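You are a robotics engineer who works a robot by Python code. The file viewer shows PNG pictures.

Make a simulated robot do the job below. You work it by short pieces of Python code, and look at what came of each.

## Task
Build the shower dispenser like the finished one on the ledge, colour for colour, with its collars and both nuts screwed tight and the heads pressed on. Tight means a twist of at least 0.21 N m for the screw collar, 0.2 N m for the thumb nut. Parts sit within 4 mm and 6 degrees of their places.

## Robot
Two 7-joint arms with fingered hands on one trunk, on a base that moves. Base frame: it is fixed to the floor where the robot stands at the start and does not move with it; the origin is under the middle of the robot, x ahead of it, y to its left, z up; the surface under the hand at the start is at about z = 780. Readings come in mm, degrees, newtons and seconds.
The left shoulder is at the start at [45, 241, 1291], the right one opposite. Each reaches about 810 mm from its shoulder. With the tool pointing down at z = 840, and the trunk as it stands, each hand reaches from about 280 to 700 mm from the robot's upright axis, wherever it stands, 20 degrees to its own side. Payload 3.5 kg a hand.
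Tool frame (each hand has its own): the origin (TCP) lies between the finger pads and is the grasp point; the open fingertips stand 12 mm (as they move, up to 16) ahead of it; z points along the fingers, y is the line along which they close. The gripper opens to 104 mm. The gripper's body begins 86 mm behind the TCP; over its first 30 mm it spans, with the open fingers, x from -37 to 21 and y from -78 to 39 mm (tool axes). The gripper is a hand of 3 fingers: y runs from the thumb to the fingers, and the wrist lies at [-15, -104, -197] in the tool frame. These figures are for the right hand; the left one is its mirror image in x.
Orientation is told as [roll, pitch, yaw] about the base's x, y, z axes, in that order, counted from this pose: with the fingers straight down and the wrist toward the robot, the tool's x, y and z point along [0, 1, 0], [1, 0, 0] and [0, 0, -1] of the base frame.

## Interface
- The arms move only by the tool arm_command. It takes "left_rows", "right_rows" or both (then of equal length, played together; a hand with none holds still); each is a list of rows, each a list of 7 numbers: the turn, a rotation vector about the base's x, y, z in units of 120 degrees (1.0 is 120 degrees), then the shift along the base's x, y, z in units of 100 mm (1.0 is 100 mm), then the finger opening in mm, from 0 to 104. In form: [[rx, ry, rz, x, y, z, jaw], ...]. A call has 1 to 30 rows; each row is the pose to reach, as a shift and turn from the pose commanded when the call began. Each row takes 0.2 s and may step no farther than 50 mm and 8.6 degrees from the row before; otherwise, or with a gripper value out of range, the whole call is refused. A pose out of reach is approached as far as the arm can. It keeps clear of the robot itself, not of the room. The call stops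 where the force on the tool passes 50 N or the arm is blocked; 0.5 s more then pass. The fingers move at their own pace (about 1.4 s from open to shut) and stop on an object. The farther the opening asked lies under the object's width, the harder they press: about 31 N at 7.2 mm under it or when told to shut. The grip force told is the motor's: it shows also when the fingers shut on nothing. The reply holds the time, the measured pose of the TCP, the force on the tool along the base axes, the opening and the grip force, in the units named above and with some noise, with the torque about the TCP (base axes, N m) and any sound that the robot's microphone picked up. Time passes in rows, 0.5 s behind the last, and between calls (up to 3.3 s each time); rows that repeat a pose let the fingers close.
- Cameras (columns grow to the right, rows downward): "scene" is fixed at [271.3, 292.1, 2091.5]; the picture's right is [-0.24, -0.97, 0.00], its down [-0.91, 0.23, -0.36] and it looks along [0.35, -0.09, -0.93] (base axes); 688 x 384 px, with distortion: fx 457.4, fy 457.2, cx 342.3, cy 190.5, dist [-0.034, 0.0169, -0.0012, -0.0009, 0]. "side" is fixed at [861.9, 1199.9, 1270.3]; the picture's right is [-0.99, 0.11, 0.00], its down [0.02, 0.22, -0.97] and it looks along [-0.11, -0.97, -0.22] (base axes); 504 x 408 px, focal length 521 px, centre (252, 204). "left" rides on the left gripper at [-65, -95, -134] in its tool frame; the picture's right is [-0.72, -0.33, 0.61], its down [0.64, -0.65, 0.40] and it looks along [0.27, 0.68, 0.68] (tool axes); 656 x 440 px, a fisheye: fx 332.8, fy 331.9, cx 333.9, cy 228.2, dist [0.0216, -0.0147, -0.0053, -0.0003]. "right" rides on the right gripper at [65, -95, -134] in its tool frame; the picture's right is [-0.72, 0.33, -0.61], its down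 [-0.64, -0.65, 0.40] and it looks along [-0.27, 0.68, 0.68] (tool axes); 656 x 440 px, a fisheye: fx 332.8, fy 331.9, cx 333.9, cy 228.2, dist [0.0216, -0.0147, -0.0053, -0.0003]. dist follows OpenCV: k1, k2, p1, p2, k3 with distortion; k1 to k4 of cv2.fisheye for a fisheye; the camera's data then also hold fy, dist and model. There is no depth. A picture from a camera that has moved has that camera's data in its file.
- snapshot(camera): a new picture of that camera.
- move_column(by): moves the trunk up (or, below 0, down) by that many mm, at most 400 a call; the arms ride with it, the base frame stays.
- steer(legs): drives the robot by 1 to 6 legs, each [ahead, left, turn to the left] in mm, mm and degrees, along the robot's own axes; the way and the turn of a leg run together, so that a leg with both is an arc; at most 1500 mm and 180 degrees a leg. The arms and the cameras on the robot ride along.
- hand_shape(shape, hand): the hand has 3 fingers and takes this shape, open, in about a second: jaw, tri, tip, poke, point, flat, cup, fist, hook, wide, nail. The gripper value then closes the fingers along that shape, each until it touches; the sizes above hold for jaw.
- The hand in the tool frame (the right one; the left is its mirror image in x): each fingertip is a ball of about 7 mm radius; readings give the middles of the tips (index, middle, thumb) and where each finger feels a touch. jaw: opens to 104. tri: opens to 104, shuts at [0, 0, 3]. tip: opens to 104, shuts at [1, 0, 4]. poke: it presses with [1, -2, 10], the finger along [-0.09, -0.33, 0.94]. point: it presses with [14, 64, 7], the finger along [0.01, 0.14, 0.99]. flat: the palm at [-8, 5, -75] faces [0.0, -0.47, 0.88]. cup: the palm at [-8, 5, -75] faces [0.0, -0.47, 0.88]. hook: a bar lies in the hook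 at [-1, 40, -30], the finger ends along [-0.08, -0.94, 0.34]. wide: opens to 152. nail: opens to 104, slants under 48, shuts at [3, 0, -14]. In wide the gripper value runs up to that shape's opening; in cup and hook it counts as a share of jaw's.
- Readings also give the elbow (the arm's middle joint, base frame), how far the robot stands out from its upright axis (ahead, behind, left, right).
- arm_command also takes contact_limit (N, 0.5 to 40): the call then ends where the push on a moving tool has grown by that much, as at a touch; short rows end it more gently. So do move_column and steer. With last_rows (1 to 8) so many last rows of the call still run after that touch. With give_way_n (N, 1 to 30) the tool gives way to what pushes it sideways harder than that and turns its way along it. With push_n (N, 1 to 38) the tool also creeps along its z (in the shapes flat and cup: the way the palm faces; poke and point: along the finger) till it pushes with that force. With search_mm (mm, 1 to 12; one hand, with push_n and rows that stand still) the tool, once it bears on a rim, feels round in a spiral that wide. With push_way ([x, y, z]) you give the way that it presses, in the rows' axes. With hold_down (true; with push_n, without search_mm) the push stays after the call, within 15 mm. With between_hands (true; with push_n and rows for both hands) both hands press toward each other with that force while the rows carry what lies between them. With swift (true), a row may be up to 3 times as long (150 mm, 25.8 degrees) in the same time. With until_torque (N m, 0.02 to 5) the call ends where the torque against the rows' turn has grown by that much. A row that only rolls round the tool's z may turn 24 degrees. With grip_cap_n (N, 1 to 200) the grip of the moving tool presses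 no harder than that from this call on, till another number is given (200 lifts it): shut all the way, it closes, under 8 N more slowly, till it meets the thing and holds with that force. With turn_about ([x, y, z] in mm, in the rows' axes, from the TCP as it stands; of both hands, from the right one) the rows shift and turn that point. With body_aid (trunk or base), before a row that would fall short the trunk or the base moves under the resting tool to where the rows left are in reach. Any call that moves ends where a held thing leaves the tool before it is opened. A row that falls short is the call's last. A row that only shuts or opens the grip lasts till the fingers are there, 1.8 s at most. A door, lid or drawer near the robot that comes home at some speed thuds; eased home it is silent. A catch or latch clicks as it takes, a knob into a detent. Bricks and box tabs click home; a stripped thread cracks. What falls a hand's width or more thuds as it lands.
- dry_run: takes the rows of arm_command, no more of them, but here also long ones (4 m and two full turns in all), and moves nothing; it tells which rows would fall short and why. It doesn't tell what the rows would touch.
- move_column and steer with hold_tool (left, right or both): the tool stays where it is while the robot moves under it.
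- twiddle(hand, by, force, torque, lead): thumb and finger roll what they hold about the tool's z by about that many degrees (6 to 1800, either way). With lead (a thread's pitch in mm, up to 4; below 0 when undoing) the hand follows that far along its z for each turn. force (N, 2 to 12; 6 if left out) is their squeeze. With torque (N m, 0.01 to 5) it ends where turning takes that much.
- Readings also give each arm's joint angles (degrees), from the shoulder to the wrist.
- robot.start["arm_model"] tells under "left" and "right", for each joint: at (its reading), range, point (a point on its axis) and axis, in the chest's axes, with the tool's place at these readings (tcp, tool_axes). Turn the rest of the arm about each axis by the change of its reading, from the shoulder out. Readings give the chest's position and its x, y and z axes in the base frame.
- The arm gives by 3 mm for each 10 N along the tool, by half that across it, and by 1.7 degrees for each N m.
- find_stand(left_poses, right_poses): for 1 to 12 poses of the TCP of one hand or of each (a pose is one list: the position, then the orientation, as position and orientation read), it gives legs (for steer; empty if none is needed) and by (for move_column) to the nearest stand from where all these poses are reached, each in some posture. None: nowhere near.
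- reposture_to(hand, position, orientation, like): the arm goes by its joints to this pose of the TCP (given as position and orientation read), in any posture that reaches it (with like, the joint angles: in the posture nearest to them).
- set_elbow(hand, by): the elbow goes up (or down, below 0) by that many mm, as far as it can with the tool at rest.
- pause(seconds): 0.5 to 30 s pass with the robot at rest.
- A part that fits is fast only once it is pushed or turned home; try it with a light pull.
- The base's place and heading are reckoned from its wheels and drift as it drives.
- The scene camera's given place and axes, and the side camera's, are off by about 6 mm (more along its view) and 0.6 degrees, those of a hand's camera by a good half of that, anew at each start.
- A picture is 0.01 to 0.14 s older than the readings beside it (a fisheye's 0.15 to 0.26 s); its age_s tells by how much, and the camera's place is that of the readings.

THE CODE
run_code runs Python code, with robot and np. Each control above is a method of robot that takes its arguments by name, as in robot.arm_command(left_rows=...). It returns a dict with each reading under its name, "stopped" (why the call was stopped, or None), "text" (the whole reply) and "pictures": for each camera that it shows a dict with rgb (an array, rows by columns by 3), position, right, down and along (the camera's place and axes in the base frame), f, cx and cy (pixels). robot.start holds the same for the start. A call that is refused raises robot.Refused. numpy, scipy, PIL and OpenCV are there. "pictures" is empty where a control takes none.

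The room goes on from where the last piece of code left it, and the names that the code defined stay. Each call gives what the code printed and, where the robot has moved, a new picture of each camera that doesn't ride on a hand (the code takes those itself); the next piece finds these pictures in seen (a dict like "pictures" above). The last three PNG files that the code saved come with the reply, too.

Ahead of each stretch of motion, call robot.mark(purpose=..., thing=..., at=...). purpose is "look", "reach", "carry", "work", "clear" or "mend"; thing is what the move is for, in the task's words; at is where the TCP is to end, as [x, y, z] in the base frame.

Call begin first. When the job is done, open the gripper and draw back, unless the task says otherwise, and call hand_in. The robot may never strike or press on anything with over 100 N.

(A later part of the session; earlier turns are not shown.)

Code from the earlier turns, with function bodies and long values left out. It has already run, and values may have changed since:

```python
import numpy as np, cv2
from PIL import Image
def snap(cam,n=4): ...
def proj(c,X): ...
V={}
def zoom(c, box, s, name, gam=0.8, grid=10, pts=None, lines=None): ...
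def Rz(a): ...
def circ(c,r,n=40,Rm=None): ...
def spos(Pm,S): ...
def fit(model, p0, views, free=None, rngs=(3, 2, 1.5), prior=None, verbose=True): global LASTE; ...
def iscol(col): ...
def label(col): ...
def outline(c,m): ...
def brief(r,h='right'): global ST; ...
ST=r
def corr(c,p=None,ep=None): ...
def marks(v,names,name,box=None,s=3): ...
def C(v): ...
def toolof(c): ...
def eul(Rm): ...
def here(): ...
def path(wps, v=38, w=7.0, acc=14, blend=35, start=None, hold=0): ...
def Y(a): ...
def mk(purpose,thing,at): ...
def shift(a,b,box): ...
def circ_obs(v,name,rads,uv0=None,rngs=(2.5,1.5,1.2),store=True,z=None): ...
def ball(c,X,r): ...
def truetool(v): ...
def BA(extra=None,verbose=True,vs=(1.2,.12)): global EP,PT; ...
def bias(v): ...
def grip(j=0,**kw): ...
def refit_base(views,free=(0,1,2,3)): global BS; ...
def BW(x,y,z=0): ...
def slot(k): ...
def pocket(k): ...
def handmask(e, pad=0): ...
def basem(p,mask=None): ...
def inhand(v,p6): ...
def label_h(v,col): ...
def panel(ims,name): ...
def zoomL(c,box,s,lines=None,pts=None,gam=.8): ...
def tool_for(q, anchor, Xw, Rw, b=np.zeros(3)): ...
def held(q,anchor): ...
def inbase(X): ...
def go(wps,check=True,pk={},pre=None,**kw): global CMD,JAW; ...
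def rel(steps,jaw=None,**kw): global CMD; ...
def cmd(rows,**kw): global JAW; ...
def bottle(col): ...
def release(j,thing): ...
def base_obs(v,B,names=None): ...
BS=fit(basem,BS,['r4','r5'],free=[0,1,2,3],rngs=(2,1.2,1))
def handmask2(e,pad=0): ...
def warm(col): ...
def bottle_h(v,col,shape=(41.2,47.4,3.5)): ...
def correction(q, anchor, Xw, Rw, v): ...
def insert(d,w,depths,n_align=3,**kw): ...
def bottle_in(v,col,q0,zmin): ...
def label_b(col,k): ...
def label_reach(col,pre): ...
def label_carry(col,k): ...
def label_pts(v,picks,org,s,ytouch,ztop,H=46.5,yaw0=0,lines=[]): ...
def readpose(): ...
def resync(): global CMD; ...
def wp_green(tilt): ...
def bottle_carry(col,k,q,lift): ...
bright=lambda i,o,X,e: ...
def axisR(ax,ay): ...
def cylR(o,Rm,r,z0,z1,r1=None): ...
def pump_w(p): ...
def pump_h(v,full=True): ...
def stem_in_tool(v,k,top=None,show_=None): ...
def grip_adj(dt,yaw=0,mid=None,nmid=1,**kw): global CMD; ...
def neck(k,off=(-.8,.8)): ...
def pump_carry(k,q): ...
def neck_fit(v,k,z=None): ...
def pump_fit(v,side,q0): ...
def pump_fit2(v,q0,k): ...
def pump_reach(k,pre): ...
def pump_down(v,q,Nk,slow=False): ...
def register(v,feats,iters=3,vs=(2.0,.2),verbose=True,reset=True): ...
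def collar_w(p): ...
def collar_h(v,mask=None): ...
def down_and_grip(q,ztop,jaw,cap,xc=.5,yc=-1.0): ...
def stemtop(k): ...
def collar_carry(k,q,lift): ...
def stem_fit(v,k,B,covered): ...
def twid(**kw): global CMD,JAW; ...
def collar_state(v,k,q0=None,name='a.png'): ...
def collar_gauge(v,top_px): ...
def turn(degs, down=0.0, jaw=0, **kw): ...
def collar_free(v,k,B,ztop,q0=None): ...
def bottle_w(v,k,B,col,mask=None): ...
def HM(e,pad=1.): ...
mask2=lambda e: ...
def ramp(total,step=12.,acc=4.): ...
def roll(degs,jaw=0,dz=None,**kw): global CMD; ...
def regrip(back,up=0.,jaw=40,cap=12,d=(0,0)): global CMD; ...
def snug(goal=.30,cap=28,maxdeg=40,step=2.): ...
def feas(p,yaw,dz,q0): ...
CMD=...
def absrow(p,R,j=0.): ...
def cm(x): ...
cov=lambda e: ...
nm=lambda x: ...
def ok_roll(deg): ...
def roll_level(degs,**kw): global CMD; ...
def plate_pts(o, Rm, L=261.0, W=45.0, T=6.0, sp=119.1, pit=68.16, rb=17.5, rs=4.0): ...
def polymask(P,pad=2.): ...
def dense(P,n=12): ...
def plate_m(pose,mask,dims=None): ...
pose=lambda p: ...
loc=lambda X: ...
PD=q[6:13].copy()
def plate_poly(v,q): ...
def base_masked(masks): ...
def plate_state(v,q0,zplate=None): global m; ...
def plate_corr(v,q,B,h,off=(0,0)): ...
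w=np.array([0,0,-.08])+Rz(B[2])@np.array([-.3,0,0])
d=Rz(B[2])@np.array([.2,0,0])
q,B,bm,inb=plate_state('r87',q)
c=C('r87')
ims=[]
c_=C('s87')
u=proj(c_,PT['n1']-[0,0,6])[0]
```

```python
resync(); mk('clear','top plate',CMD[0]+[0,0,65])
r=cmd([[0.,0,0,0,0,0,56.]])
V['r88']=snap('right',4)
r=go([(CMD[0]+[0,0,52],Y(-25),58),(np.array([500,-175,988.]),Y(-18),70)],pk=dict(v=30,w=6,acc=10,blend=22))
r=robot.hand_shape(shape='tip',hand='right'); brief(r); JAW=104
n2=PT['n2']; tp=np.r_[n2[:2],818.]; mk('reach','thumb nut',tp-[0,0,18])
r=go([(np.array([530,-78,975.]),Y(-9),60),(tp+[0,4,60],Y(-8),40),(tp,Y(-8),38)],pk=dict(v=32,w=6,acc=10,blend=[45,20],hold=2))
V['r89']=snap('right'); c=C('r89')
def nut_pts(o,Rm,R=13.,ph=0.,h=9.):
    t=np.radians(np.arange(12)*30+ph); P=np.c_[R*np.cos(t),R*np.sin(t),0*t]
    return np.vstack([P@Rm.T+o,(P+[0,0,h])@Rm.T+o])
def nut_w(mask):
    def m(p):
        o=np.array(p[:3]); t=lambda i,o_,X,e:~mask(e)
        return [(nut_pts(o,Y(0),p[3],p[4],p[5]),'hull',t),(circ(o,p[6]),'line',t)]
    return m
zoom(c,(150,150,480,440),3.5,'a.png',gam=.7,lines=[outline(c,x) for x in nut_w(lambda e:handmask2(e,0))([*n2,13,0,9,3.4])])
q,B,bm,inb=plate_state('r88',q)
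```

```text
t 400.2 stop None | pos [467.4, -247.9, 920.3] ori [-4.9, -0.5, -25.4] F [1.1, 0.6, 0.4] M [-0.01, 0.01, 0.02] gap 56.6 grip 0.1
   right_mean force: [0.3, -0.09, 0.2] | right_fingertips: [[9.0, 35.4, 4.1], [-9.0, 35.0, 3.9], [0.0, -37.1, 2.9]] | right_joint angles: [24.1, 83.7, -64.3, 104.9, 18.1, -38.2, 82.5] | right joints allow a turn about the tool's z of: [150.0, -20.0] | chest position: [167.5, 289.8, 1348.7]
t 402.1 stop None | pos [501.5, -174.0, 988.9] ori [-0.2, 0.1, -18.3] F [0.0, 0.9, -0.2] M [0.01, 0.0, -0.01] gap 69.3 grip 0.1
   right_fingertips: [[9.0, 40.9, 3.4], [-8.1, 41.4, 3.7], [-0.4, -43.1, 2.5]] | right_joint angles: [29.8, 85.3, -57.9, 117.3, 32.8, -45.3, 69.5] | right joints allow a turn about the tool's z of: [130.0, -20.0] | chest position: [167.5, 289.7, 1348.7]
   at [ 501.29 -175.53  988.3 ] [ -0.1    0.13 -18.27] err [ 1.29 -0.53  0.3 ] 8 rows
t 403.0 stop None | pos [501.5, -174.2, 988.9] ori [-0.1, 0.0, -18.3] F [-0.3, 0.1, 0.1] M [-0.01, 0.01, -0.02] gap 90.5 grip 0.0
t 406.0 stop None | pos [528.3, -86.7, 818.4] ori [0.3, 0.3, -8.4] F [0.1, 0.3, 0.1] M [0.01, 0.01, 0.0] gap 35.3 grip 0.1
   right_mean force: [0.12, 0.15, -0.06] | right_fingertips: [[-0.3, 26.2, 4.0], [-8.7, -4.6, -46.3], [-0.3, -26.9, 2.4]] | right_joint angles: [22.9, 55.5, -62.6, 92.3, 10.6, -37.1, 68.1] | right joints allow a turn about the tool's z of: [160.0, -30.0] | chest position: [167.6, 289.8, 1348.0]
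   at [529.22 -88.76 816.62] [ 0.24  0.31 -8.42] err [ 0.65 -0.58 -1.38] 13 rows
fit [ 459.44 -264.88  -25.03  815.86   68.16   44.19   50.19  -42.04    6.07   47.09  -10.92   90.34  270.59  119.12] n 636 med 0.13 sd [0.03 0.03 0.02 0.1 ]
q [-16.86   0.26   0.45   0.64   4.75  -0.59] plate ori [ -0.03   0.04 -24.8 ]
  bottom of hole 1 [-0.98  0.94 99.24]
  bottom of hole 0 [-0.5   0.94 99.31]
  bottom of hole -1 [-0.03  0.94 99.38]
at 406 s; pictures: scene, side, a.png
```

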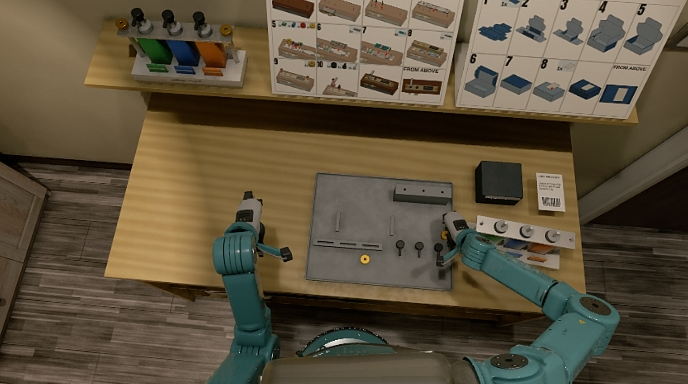

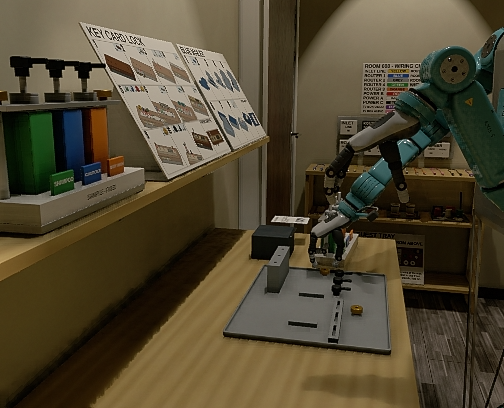

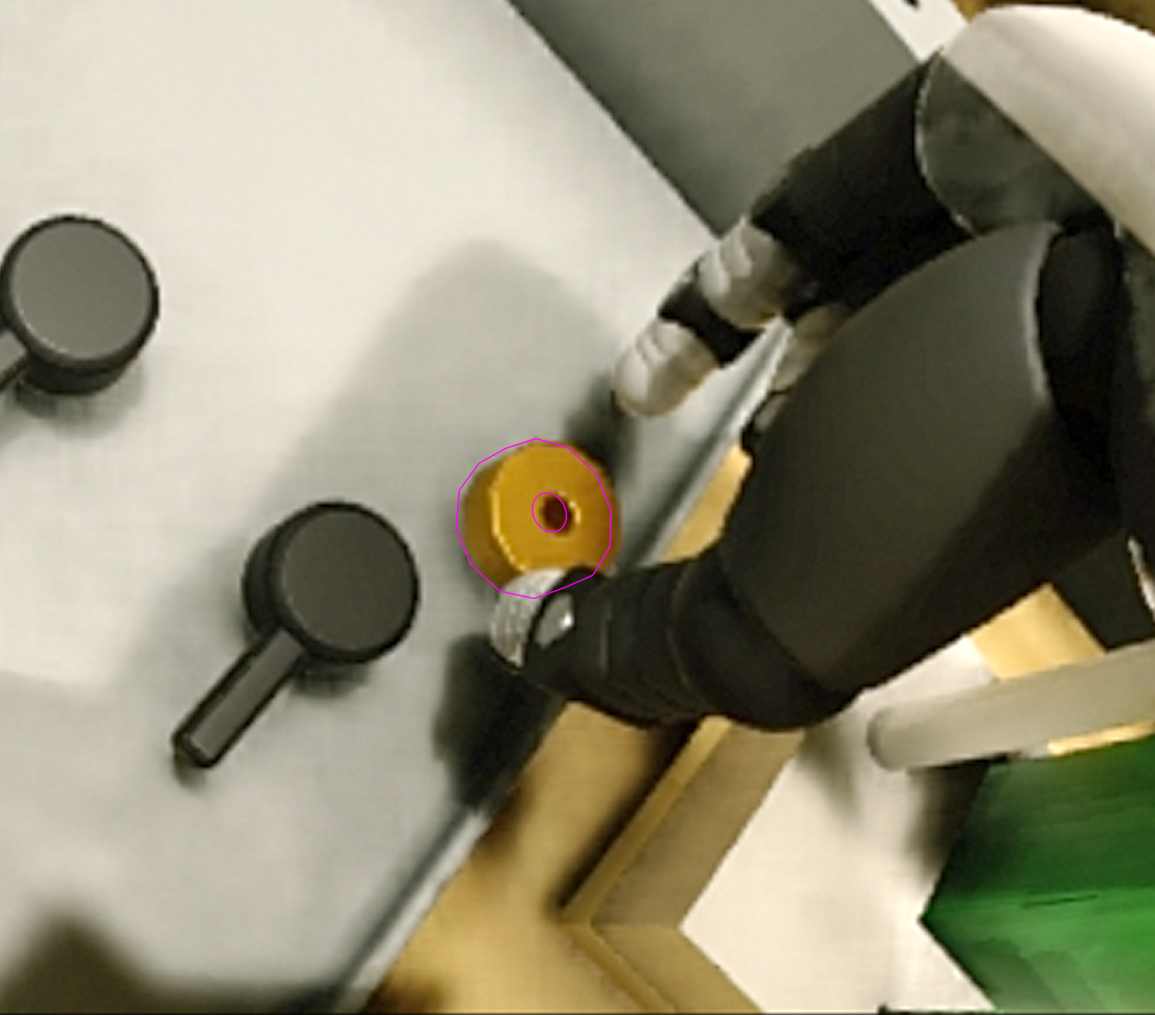

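```python
v='r89'; c=C(v); tp_,tR=truetool(v)
TP=np.array([(488,625),(505,580),(560,562),(600,570),(690,555),(722,535),(750,455),(740,430),(770,350),(720,365),(655,420),(610,385),(650,320),(750,210),(935,50),(1155,0),(1155,640),(1050,585),(830,720),(650,730),(500,660)],float)/3.5+[150,150]
mk_=polymask(TP,1.5); best=None
zt=tp_[2]-17.8
for ph in (0,10,20):
    p=fit(nut_w(mk_),[n2[0],n2[1]-1,zt,13,ph,9,3.4],[v],free=[0,1,3,4,5,6],rngs=(3,2,1.2),prior=lambda p:[(p[5]-9)*.7])
qn=(p[:3]-tp_)@tR; print(qn)
zoom(c,(270,260,340,330),12,'a.png',gam=.7,lines=[outline(c,x) for x in nut_w(mk_)(p)])
```

```text
fit [529.18 -90.12 798.82  13.62  -7.25   9.28   3.42] n 95 med 0.18 sd [0.09 0.07 0.09 1.23 0.27 0.08]
fit [529.24 -90.14 798.82  13.49  11.96   9.54   3.42] n 89 med 0.26 sd [0.1  0.08 0.1  1.75 0.33 0.08]
fit [529.18 -90.11 798.82  13.65  20.83   9.21   3.43] n 94 med 0.17 sd [0.09 0.07 0.09 1.19 0.27 0.08]
[-1.41  0.25 17.79]
at 406 s; pictures: a.png
```

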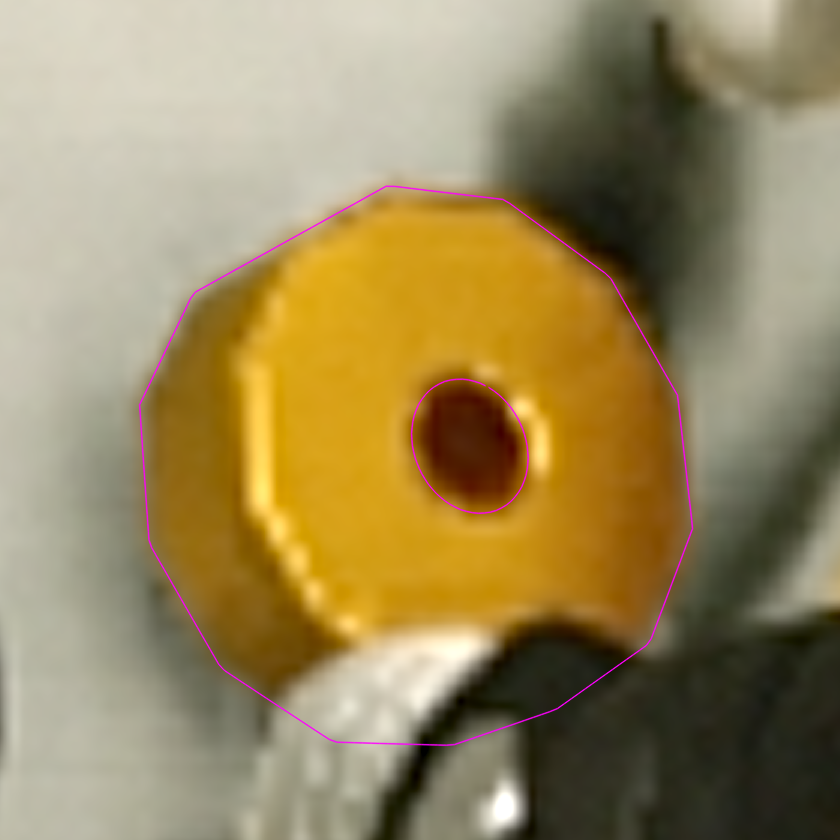

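```python
r=down_and_grip(qn,-1.0,37,10,xc=.2,yc=-.3)
V['r90']=snap('right'); v='r90'; c=C(v)
def nut_h(v,mask):
    def m(q):
        o,Rm=inhand(v,np.r_[q[:5],0]); t=lambda i,o_,X,e:~mask(e)
        return [(nut_pts(o,Rm,13.63,q[5],9.3),'hull',t),(circ(o,3.42,Rm=Rm),'line',t)]
    return m
zoom(c,(270,240,370,350),9,'a.png',gam=.7,lines=[outline(c,x) for x in nut_h(v,mk_)([.2,-.3,-1,0,0,13])])
```

```text
t 407.4 stop None | pos [531.0, -89.8, 797.8] ori [0.3, 0.3, -8.4] F [0.1, -0.3, 0.9] M [-0.03, 0.01, -0.01] gap 35.8 grip 0.0
   right_fingertips: [[0.0, 25.5, 4.5], [-8.7, -4.6, -46.3], [0.1, -26.4, 2.8]] | right_joint angles: [22.2, 52.8, -62.4, 87.3, 9.1, -34.3, 68.0] | right joints allow a turn about the tool's z of: [140.0, -30.0] | chest position: [167.6, 289.7, 1348.0]
   at [529.18 -89.71 798.1 ] [ 0.27  0.24 -8.42]
t 408.5 stop None | pos [530.9, -90.1, 797.8] ori [0.2, 0.3, -8.4] F [0.9, 0.7, -0.8] M [0.01, 0.01, 0.03] gap 22.5 grip 10.1
   right_mean force: [-0.11, -0.13, 0.14] | right_fingertips: [[-0.3, 15.4, 4.5], [-9.0, -3.8, -49.7], [0.3, -20.1, 2.6]] | right_touch: [[0.0, 11.2, 3.6], -, [0.1, -15.1, 3.1]] | right_joint angles: [22.2, 52.9, -62.4, 87.3, 9.1, -34.3, 68.1] | right joints allow a turn about the tool's z of: [140.0, -30.0] | chest position: [167.6, 289.6, 1348.0]
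at 409 s; pictures: scene, side, a.png
```

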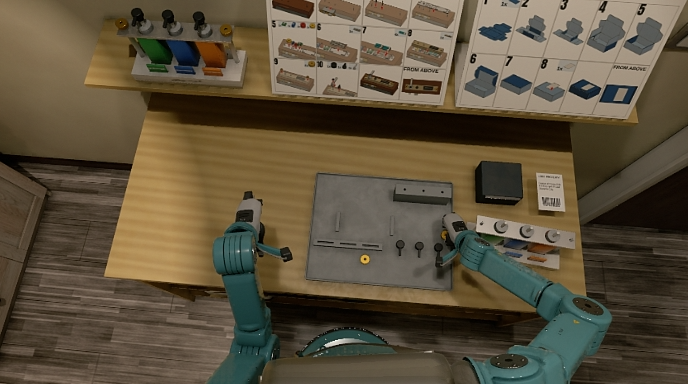

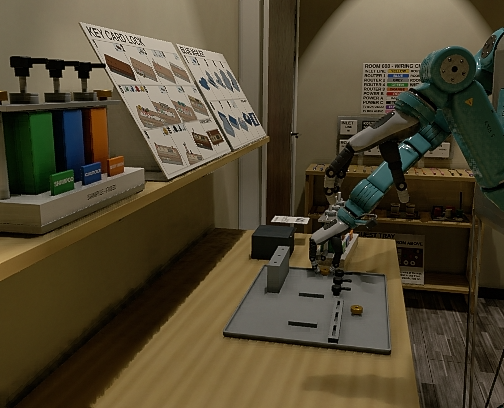

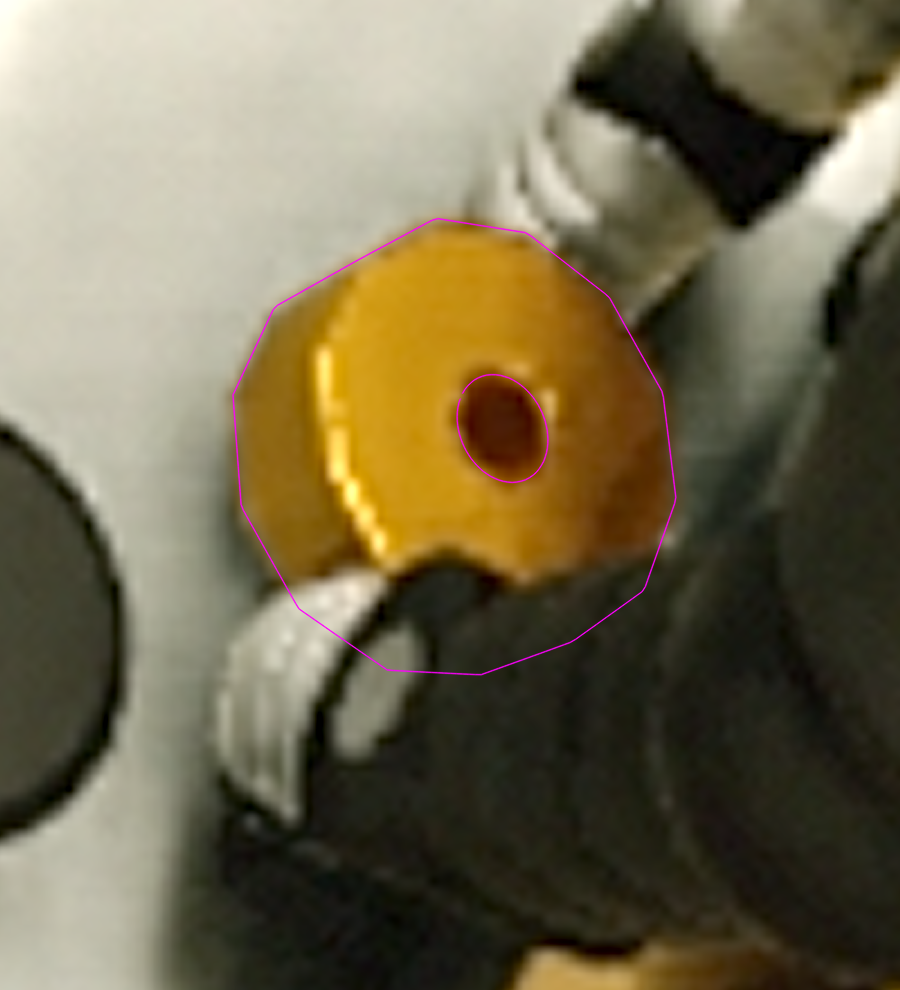

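```python
NP=np.array([(212,710),(230,625),(300,578),(390,562),(440,542),(500,570),(540,575),(680,535),(770,500),(800,350),(900,200),(900,990),(400,990),(240,800)],float)/9+[270,240]
mkn=polymask(NP,1.5)
qn=fit(nut_h('r90',mkn),[.2,-.3,-1.3,0,0,13],['r90'],free=[0,1,3,4,5],rngs=(3,2,1.2),prior=lambda q:q[3:5]*.3)
def studtop(s,B=BS): return Rz(B[2])@np.array([0,s*119.12,0])+[B[0],B[1],B[3]+116.5]
def nut_carry(s,qn,lift):
    tp,tR=tool_for(np.r_[qn[:3],0,0,0],[0,0,13.6],studtop(s)+[0,0,5],Y(-25)); mk('carry','thumb nut',tp-[0,0,10])
    return go(lift+[(tp+[0,3,16],tR,0),(tp,tR,0)],pk=dict(v=36,w=6,acc=9,blend=[35]+[45]*(len(lift)-1)+[12],hold=3))
r=nut_carry(1,qn,[(np.r_[CMD[0][:2]+[0,4],975.],Y(-12),0)])
V['r91']=snap('right',6); v='r91'; c=C(v)
zoom(c,(150,150,480,440),3.5,'b.png',gam=.7)
zoom(c,(250,240,370,360),9,'a.png',gam=.7,lines=[outline(c,x) for x in nut_h(v,mkn)(qn)]+[outline(c,(cylR(studtop(1),np.eye(3),3,0,-12),'hull',None))])
```

```text
fit [ 0.54 -0.55 -1.3   0.15 -1.32 11.32] n 89 med 0.17 sd [0.08 0.08 0.61 0.71 1.07]
t 411.5 stop None | pos [511.3, -157.0, 948.1] ori [-0.3, 0.1, -24.9] F [-1.2, 0.4, -0.7] M [-0.01, 0.02, -0.01] gap 18.8 grip 10.3
   right_mean force: [-0.22, 0.16, -0.3] | right_fingertips: [[-0.3, 15.4, 4.5], [-8.6, -2.6, -59.0], [0.0, -19.0, 2.6]] | right_touch: [[-0.4, 12.5, 3.9], -, [-0.4, -14.2, 3.3]] | right_joint angles: [24.9, 75.4, -55.0, 113.6, 23.8, -53.2, 77.4] | right joints allow a turn about the tool's z of: [130.0, -30.0] | chest position: [168.0, 291.1, 1349.9]
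   at [ 512.61 -159.26  948.75] [ -0.05  -0.05 -24.93] err [ 1.66 -1.71 -0.15] 14 rows
at 412 s; pictures: scene, side, b.png, a.png
```

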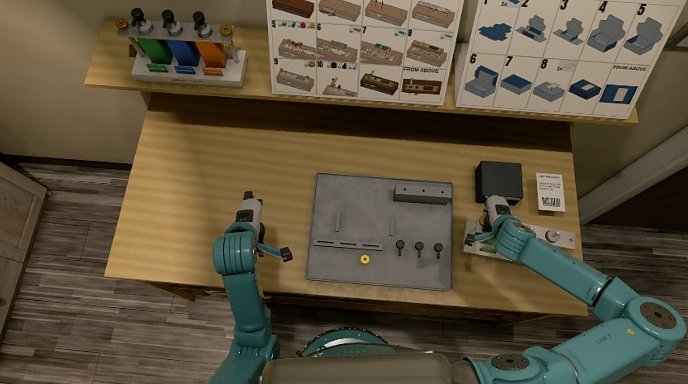

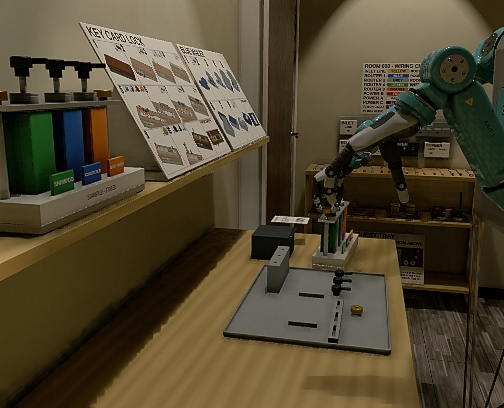

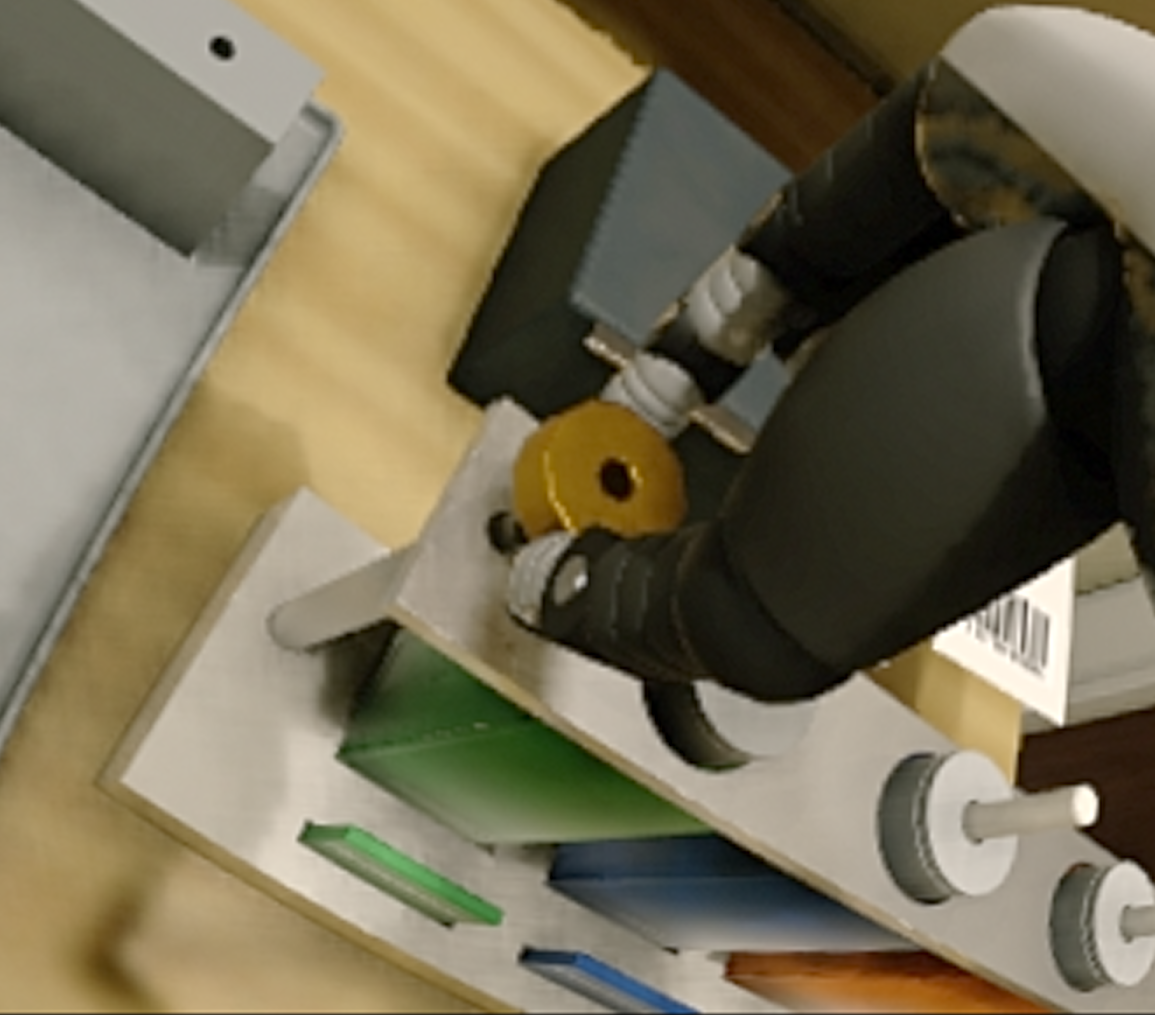

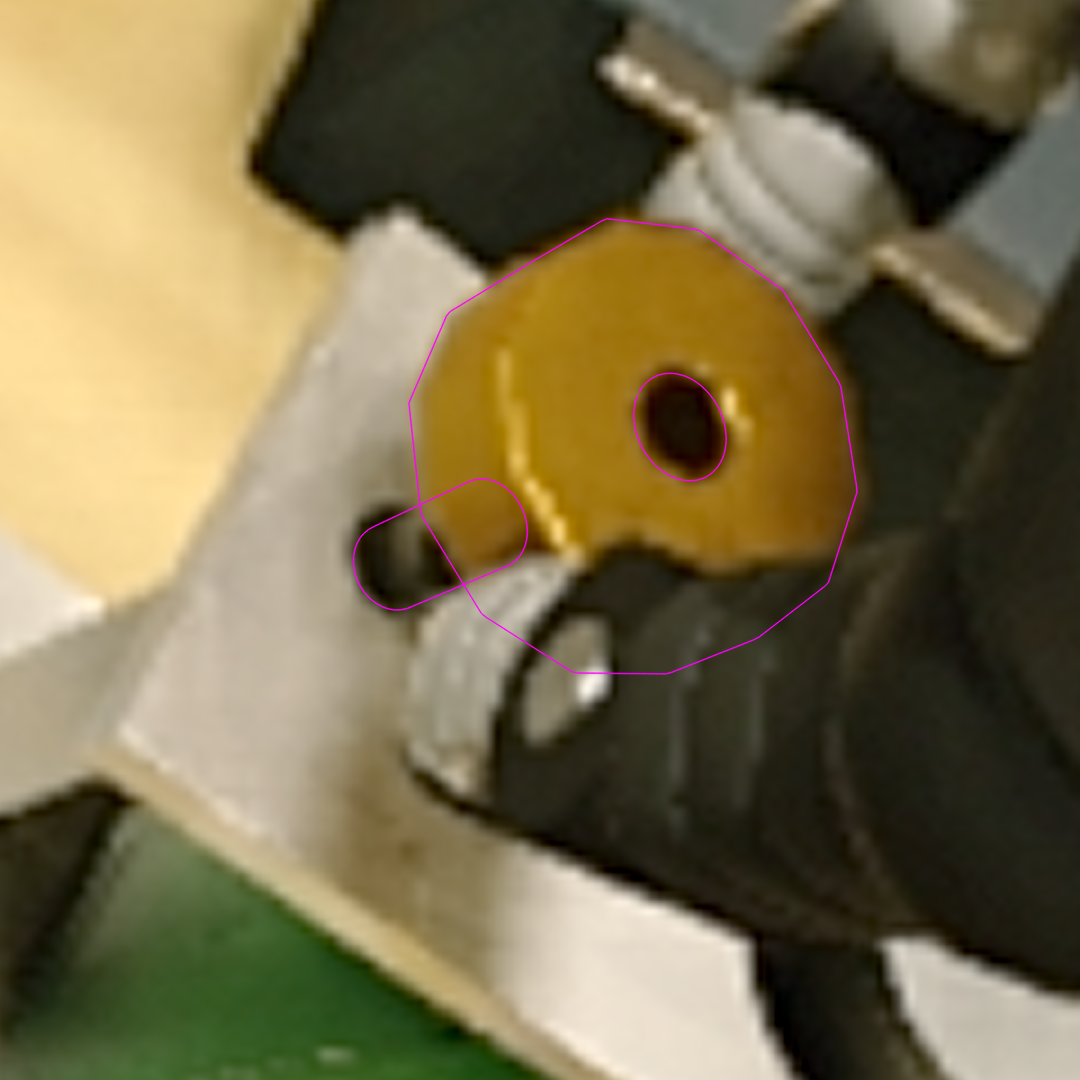

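```python
TIPP=np.array([(505,590),(520,545),(565,528),(520,520),(510,470),(545,418),(600,395),(620,370),(690,290),(780,185),(935,50),(1155,0),(1155,600),(1120,525),(860,675),(780,708),(640,680),(520,625)],float)/3.5+[150,150]
mkt=polymask(TIPP,2)
def plate_on(B,off=(-.5,.9),dyaw=.23,h=104.7):
    return Rz(B[2])@np.array([off[0],off[1],0.])+[B[0],B[1],B[3]+h],Y(B[2]+dyaw)
def base_with_plate(v,extra=[]):
    B=BS.copy()
    for it in range(2):
        o,Rm=plate_on(B); t,b,s_,h=plate_pts(o,Rm,*PD); P=np.vstack([dense(t),dense(t)+Rm[:,2]*5.6])
        poly=cv2.convexHull(proj(C(v),P).astype(np.float32))[:,0]
        bm=base_masked([polymask(poly,3),mkt]+extra); B=fit(bm,B,[v],free=[0,1,2,3],rngs=(3,2,1.2,1),verbose=it==1)
    return B,bm
B,bm=base_with_plate('r91'); tp_,tR=truetool('r91')
print('stud top in tool',(studtop(1,B)-tp_)@tR)
for z in (-1.3,-2.3):
    q_=fit(nut_h('r91',mkn),np.r_[qn[:2],z,qn[3:]],['r91'],free=[0,1,3,4,5],rngs=(3,2,1.2),prior=lambda q:q[3:5]*.3)
q_=fit(nut_h('r91',mkn),q_,['r91'],rngs=(2,1.2),prior=lambda q:q[3:5]*.3)
for v_ in ('r89','r90'):
    B2,_=base_with_plate(v_); print(v_,'nut top z in tool',truetool(v_)[0][2]-(799.46+B2[3]-815.3))
o,Rm=plate_on(B); mp=plate_m(lambda p:(p[:3],Y(p[5])),mkt); pp=fit(mp,np.r_[o,0,0,B[2]+.23,PD],['r91'],free=[0,1,2,5],rngs=(2,1.2)); print('plate',Rz(B[2]).T@(pp[:3]-np.r_[B[:2],B[3]]),pp[5]-B[2])
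zoom(c,(150,200,480,440),4,'a.png',gam=.7,lines=[outline(c,x) for x in bm(B)]+[x[0] for x in mp(pp)])
```

```text
fit [ 461.12 -266.19  -25.11  815.43   68.16   44.19   50.19  -42.04    6.07   47.09  -10.92   90.34  270.59  119.12] n 394 med 0.13 sd [0.06 0.07 0.04 0.21]
stud top in tool [ 0.46 -1.25 16.82]
fit [ 0.28 -0.25 -1.3  -0.19 -1.6  14.01] n 90 med 0.2 sd [0.07 0.08 0.62 0.76 1.31]
fit [ 0.69 -0.93 -2.3   0.49 -1.14 13.44] n 92 med 0.22 sd [0.07 0.08 0.63 0.75 1.46]
fit [ 0.57 -0.73 -1.98  0.13 -1.4  13.58] n 93 med 0.2 sd [0.29 0.49 0.69 0.73 0.8  1.51]
fit [ 461.51 -267.02  -24.82  814.88   68.16   44.19   50.19  -42.04    6.07   47.09  -10.92   90.34  270.59  119.12] n 191 med 0.16 sd [0.19 0.21 0.09 0.22]
r89 nut top z in tool 17.58760670746051
fit [ 460.01 -266.48  -24.88  815.37   68.16   44.19   50.19  -42.04    6.07   47.09  -10.92   90.34  270.59  119.12] n 191 med 0.14 sd [0.19 0.2  0.09 0.18]
r90 nut top z in tool -1.4174947208292679
fit [ 460.83 -265.12  920.1     0.      0.    -24.89  262.11   45.92    5.4   119.1    68.16   17.36    3.84] n 408 med 0.12 sd [0.04 0.09 0.1  0.02]
plate [ -0.72   0.85 104.67] 0.21958639770226185
at 412 s; pictures: a.png
```

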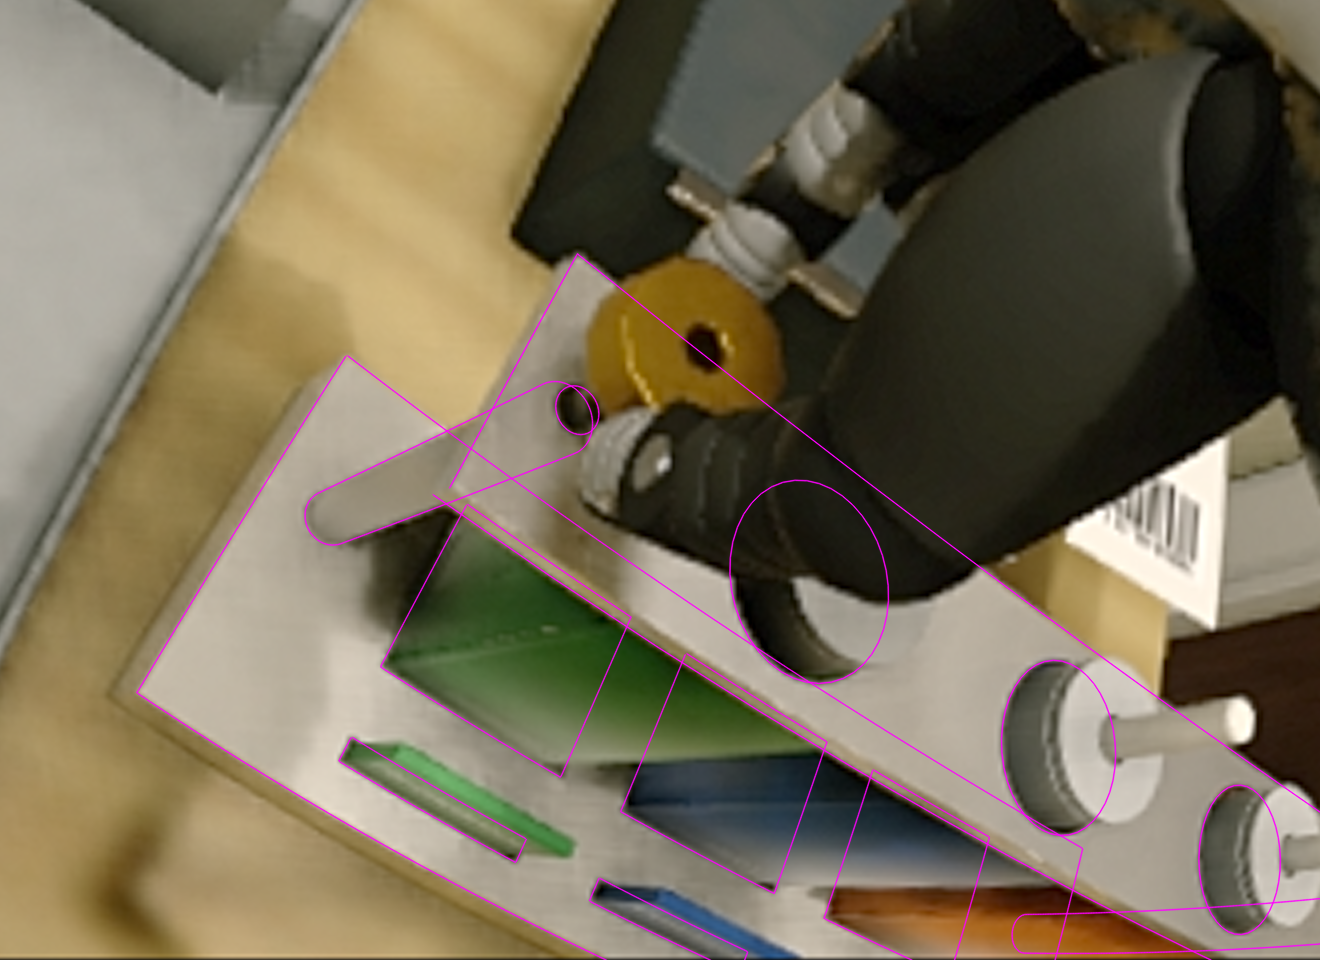

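```python
qn=q_.copy()
d=tR@np.array([.1,-.55,0]); w=tR@np.array([0,.8,0]); d[2]=-1.5
r=insert(d,w,[1.5,3,4.5,6,7.5,9,10.5,12,13.5],n_align=2,contact_limit=1.8)
V['r92']=snap('right',6); v='r92'; c=C(v)
def nut_state(v,s,q0):
    B,bm=base_with_plate(v); tp_,tR=truetool(v); S=studtop(s,B); qs=(S-tp_)@tR
    q_=fit(nut_h(v,mkn),q0,[v],free=[0,1,3,4,5],rngs=(3,2,1.2),prior=lambda q:q[3:5]*.3)
    print('stud top in tool',qs,'TCP over base',tp_[2]-B[3],'nut bottom over plate (z as held)',tp_[2]-q_[2]-13.6-B[3]-104.7)
    return q_,B,qs
q_,B,qs=nut_state(v,1,qn)
zoom(c,(250,240,370,360),9,'a.png',gam=.7,lines=[outline(c,x) for x in nut_h(v,mkn)(q_)]+[outline(c,(cylR(studtop(1,B),np.eye(3),3,0,-12),'hull',None))])
```

```text
t 414.1 stop stopped in row 10 (right hand): the force on the tool changed by as much as was asked; the commanded pose now lies on the row's line, as far along as the tool got | pos [511.4, -156.8, 938.4] ori [0.6, 0.2, -24.9] F [1.5, 0.6, -0.6] M [0.01, -0.03, -0.01] gap 18.8 grip 10.4
   right_fingertips: [[0.4, 17.7, 3.7], [-8.6, -2.6, -59.0], [0.0, -19.0, 2.6]] | right_touch: [[0.4, 11.3, 3.5], -, [0.6, -13.5, 2.7]] | right_joint angles: [26.8, 75.3, -58.8, 112.3, 22.7, -50.9, 79.4] | right joints allow a turn about the tool's z of: [130.0, -30.0] | chest position: [167.3, 289.4, 1348.0]
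   at [ 511.04 -158.32  937.65] [  0.73   0.2  -24.82]
fit [ 460.4  -265.57  -25.03  815.99   68.16   44.19   50.19  -42.04    6.07   47.09  -10.92   90.34  270.59  119.12] n 411 med 0.12 sd [0.06 0.07 0.04 0.2 ]
fit [ 0.41 -0.59 -1.98  0.02 -0.58 11.69] n 90 med 0.15 sd [0.06 0.07 0.57 0.74 1.24]
stud top in tool [ 0.45 -0.5   5.17] TCP over base 121.66556762418577 nut bottom over plate (z as held) 5.341127298284434
at 414 s; pictures: scene, side, a.png
```

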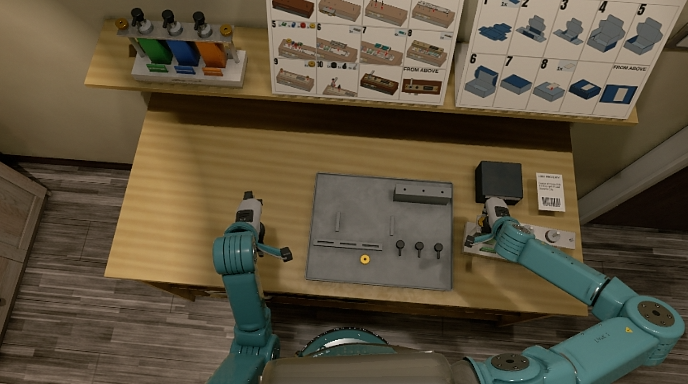

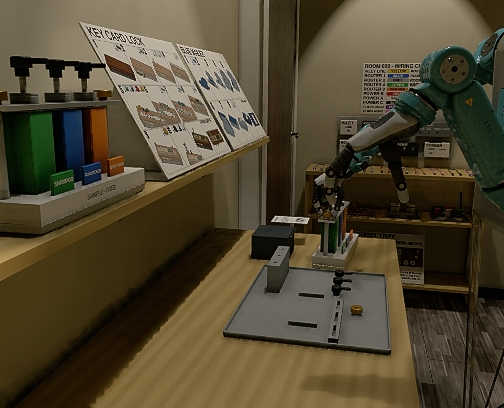

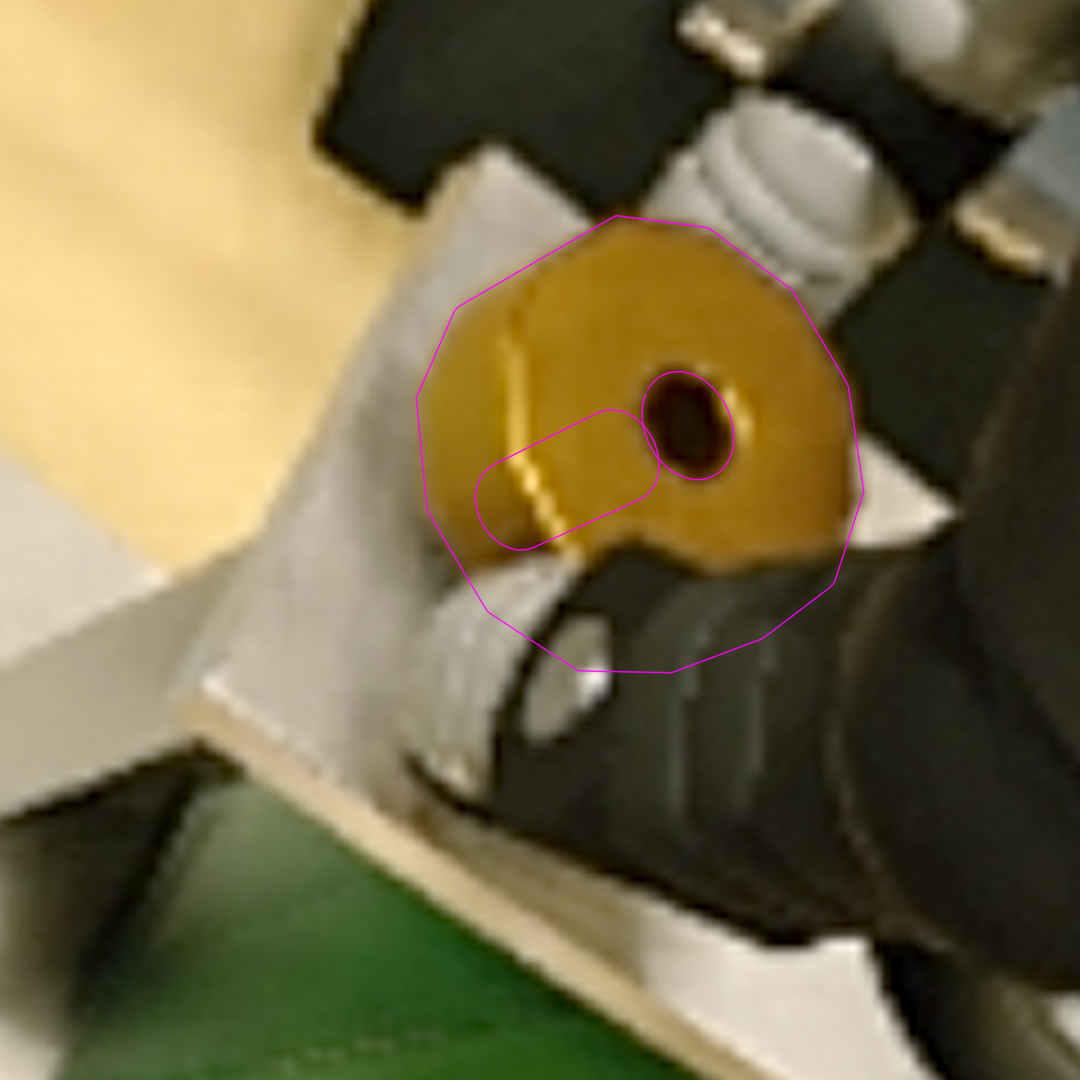

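```python
r=rel([[0,0,-z] for z in (.7,1.4,2.1,2.8,3.5,4.2)],contact_limit=2.5)
V['r93']=snap('right',6); v='r93'; c=C(v)
q_,B,qs=nut_state(v,1,q_)
zoom(c,(250,240,370,360),9,'a.png',gam=.7,lines=[outline(c,x) for x in nut_h(v,mkn)(q_)]+[outline(c,(cylR(studtop(1,B),np.eye(3),3,0,-12),'hull',None))])
```

```text
t 415.7 stop stopped in row 6 (right hand): the force on the tool changed by as much as was asked; the commanded pose now lies on the row's line, as far along as the tool got | pos [512.3, -156.9, 937.1] ori [0.6, 0.2, -24.9] F [0.5, -1.3, -0.3] M [-0.02, -0.02, -0.01] gap 20.4 grip 10.1
   right_fingertips: [[0.7, 15.9, 3.7], [-8.6, -2.6, -59.0], [0.0, -19.0, 2.6]] | right_touch: [[-0.4, 11.6, 4.8], -, [0.1, -14.1, 3.2]] | right_joint angles: [26.7, 75.2, -58.7, 112.2, 22.6, -50.9, 79.4] | right joints allow a turn about the tool's z of: [130.0, -30.0] | chest position: [167.2, 289.5, 1348.0]
   at [ 511.76 -157.61  936.23] [  0.62   0.17 -24.84]
fit [ 460.93 -265.06  -24.97  815.16   68.16   44.19   50.19  -42.04    6.07   47.09  -10.92   90.34  270.59  119.12] n 409 med 0.14 sd [0.06 0.08 0.04 0.22]
fit [ 0.04 -0.32 -1.98  0.36 -0.57 10.77] n 92 med 0.18 sd [0.08 0.08 0.6  0.63 1.19]
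stud top in tool [ 0.2  -0.7   4.57] TCP over base 121.06430117112984 nut bottom over plate (z as held) 4.739860845228506
at 416 s; pictures: scene, side, a.png
```

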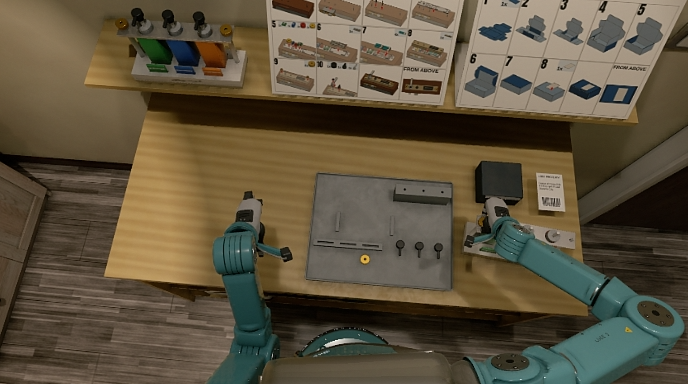

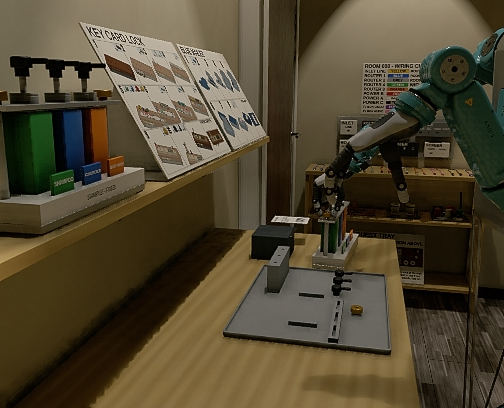

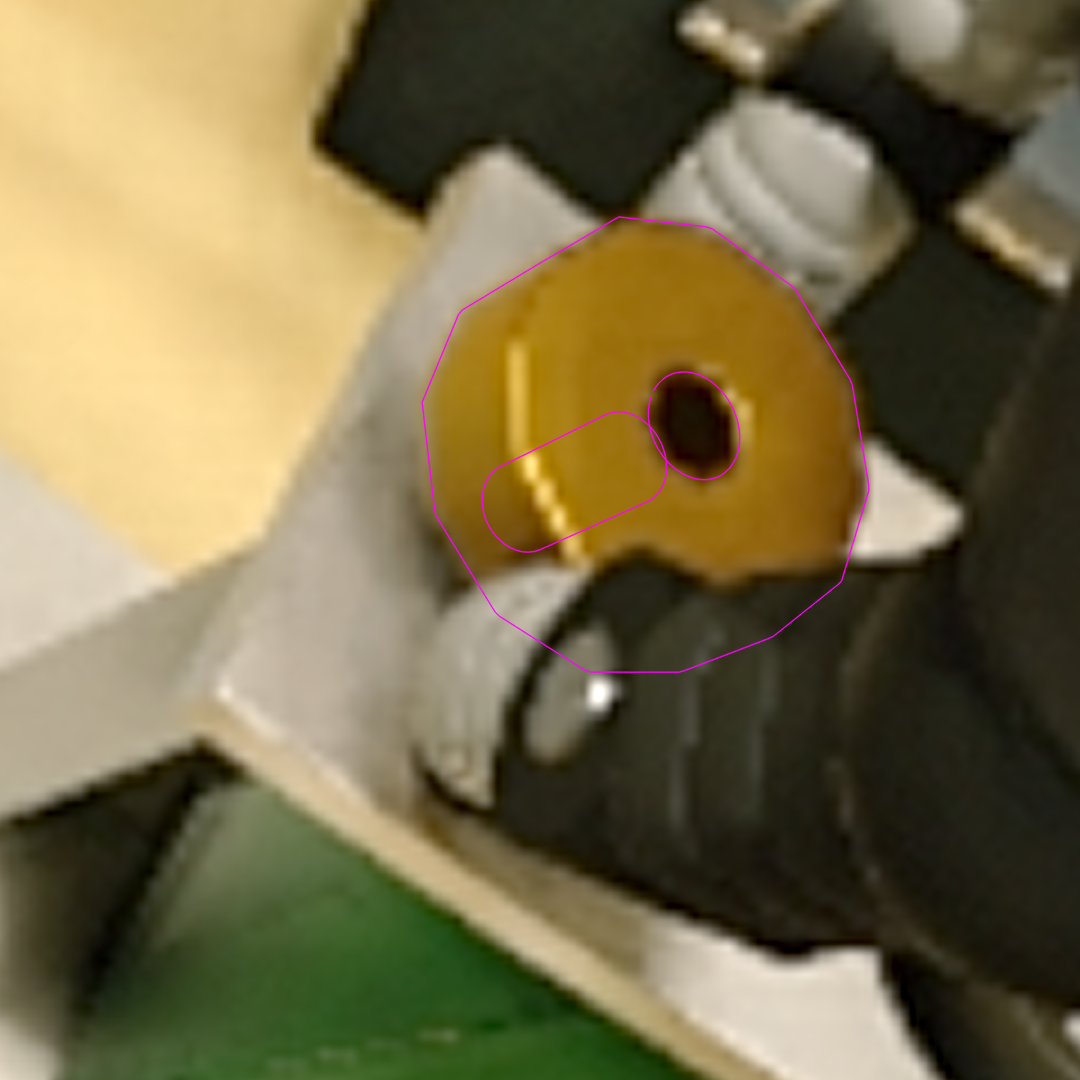

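```python
def nut_gauge(v,s,q0):
    B,bm=base_with_plate(v); tp_,tR=truetool(v); S=studtop(s,B); best=None
    def m(p):
        o=np.array([S[0]+p[0],S[1]+p[1],B[3]+104.7+13.6+p[2]]); t=lambda i,o_,X,e:~mkn(e)
        return [(nut_pts(o,Y(0),13.63,p[3],9.3),'hull',t),(circ(o,3.42),'line',t)]
    for z in (q0-2,q0):
        for ph in (0,10,20):
            p=fit(m,[0,0,z,ph],[v],rngs=(4,3,2,1.2),prior=lambda p:p[:2]*10,verbose=False); c=C(v)
            sc=sum(np.exp(-(((proj(c,spos(m(p)[i][0],S_)[0])-e)*n).sum(1)/.4)**2).sum() for c_,i,(S_,e,n) in LASTE)
            if best is None or sc>best[0]: best=(sc,p)
    p=best[1]; print(v,'gap under nut %.2f'%p[2],'off',p[:2],'phase',p[3]%30,'nut top in tool',(np.array([S[0],S[1],B[3]+118.3+p[2]])-tp_)@tR,'score %.0f'%best[0])
    return p[2],zoom(C(v),(260,240,360,340),6,None,gam=.7,lines=[outline(C(v),x) for x in m(p)])
g0,im0=nut_gauge('r93',1,5)
mk('work','thumb nut',np.array(ST['right_position'])-[0,0,4.5])
r=twid(by=360,force=6,torque=.28,lead=1.5)
V['r94']=snap('right',6)
g1,im1=nut_gauge('r94',1,g0-1); panel([im0,im1],'a.png')
```

```text
fit [ 460.93 -265.06  -24.97  815.16   68.16   44.19   50.19  -42.04    6.07   47.09  -10.92   90.34  270.59  119.12] n 409 med 0.14 sd [0.06 0.08 0.04 0.22]
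r93 gap under nut 5.20 off [-0.01 -0.02] phase 6.0884219413271765 nut top in tool [ 0.28 -0.72 -2.43] score 58
t 436.2 stop None | pos [511.4, -157.0, 936.1] ori [0.6, 0.2, -24.9] F [-0.4, -0.6, -0.6] M [-0.02, 0.01, -0.03] gap 26.3 grip 0.1
   right_fingertips: [[6.8, 20.1, 4.2], [-9.3, -3.2, -50.9], [-7.2, -21.7, 3.7]] | right_joint angles: [26.6, 75.1, -58.8, 112.0, 22.4, -50.7, 79.5] | fingers rolled: 360.0 | strokes: 10
fit [ 459.75 -264.11  -25.18  815.64   68.16   44.19   50.19  -42.04    6.07   47.09  -10.92   90.34  270.59  119.12] n 408 med 0.13 sd [0.06 0.08 0.04 0.22]
r94 gap under nut 3.87 off [-0.01 -0.02] phase 3.012012302421283 nut top in tool [ 0.56 -0.6  -2.47] score 53
at 436 s; pictures: scene, side, a.png
```

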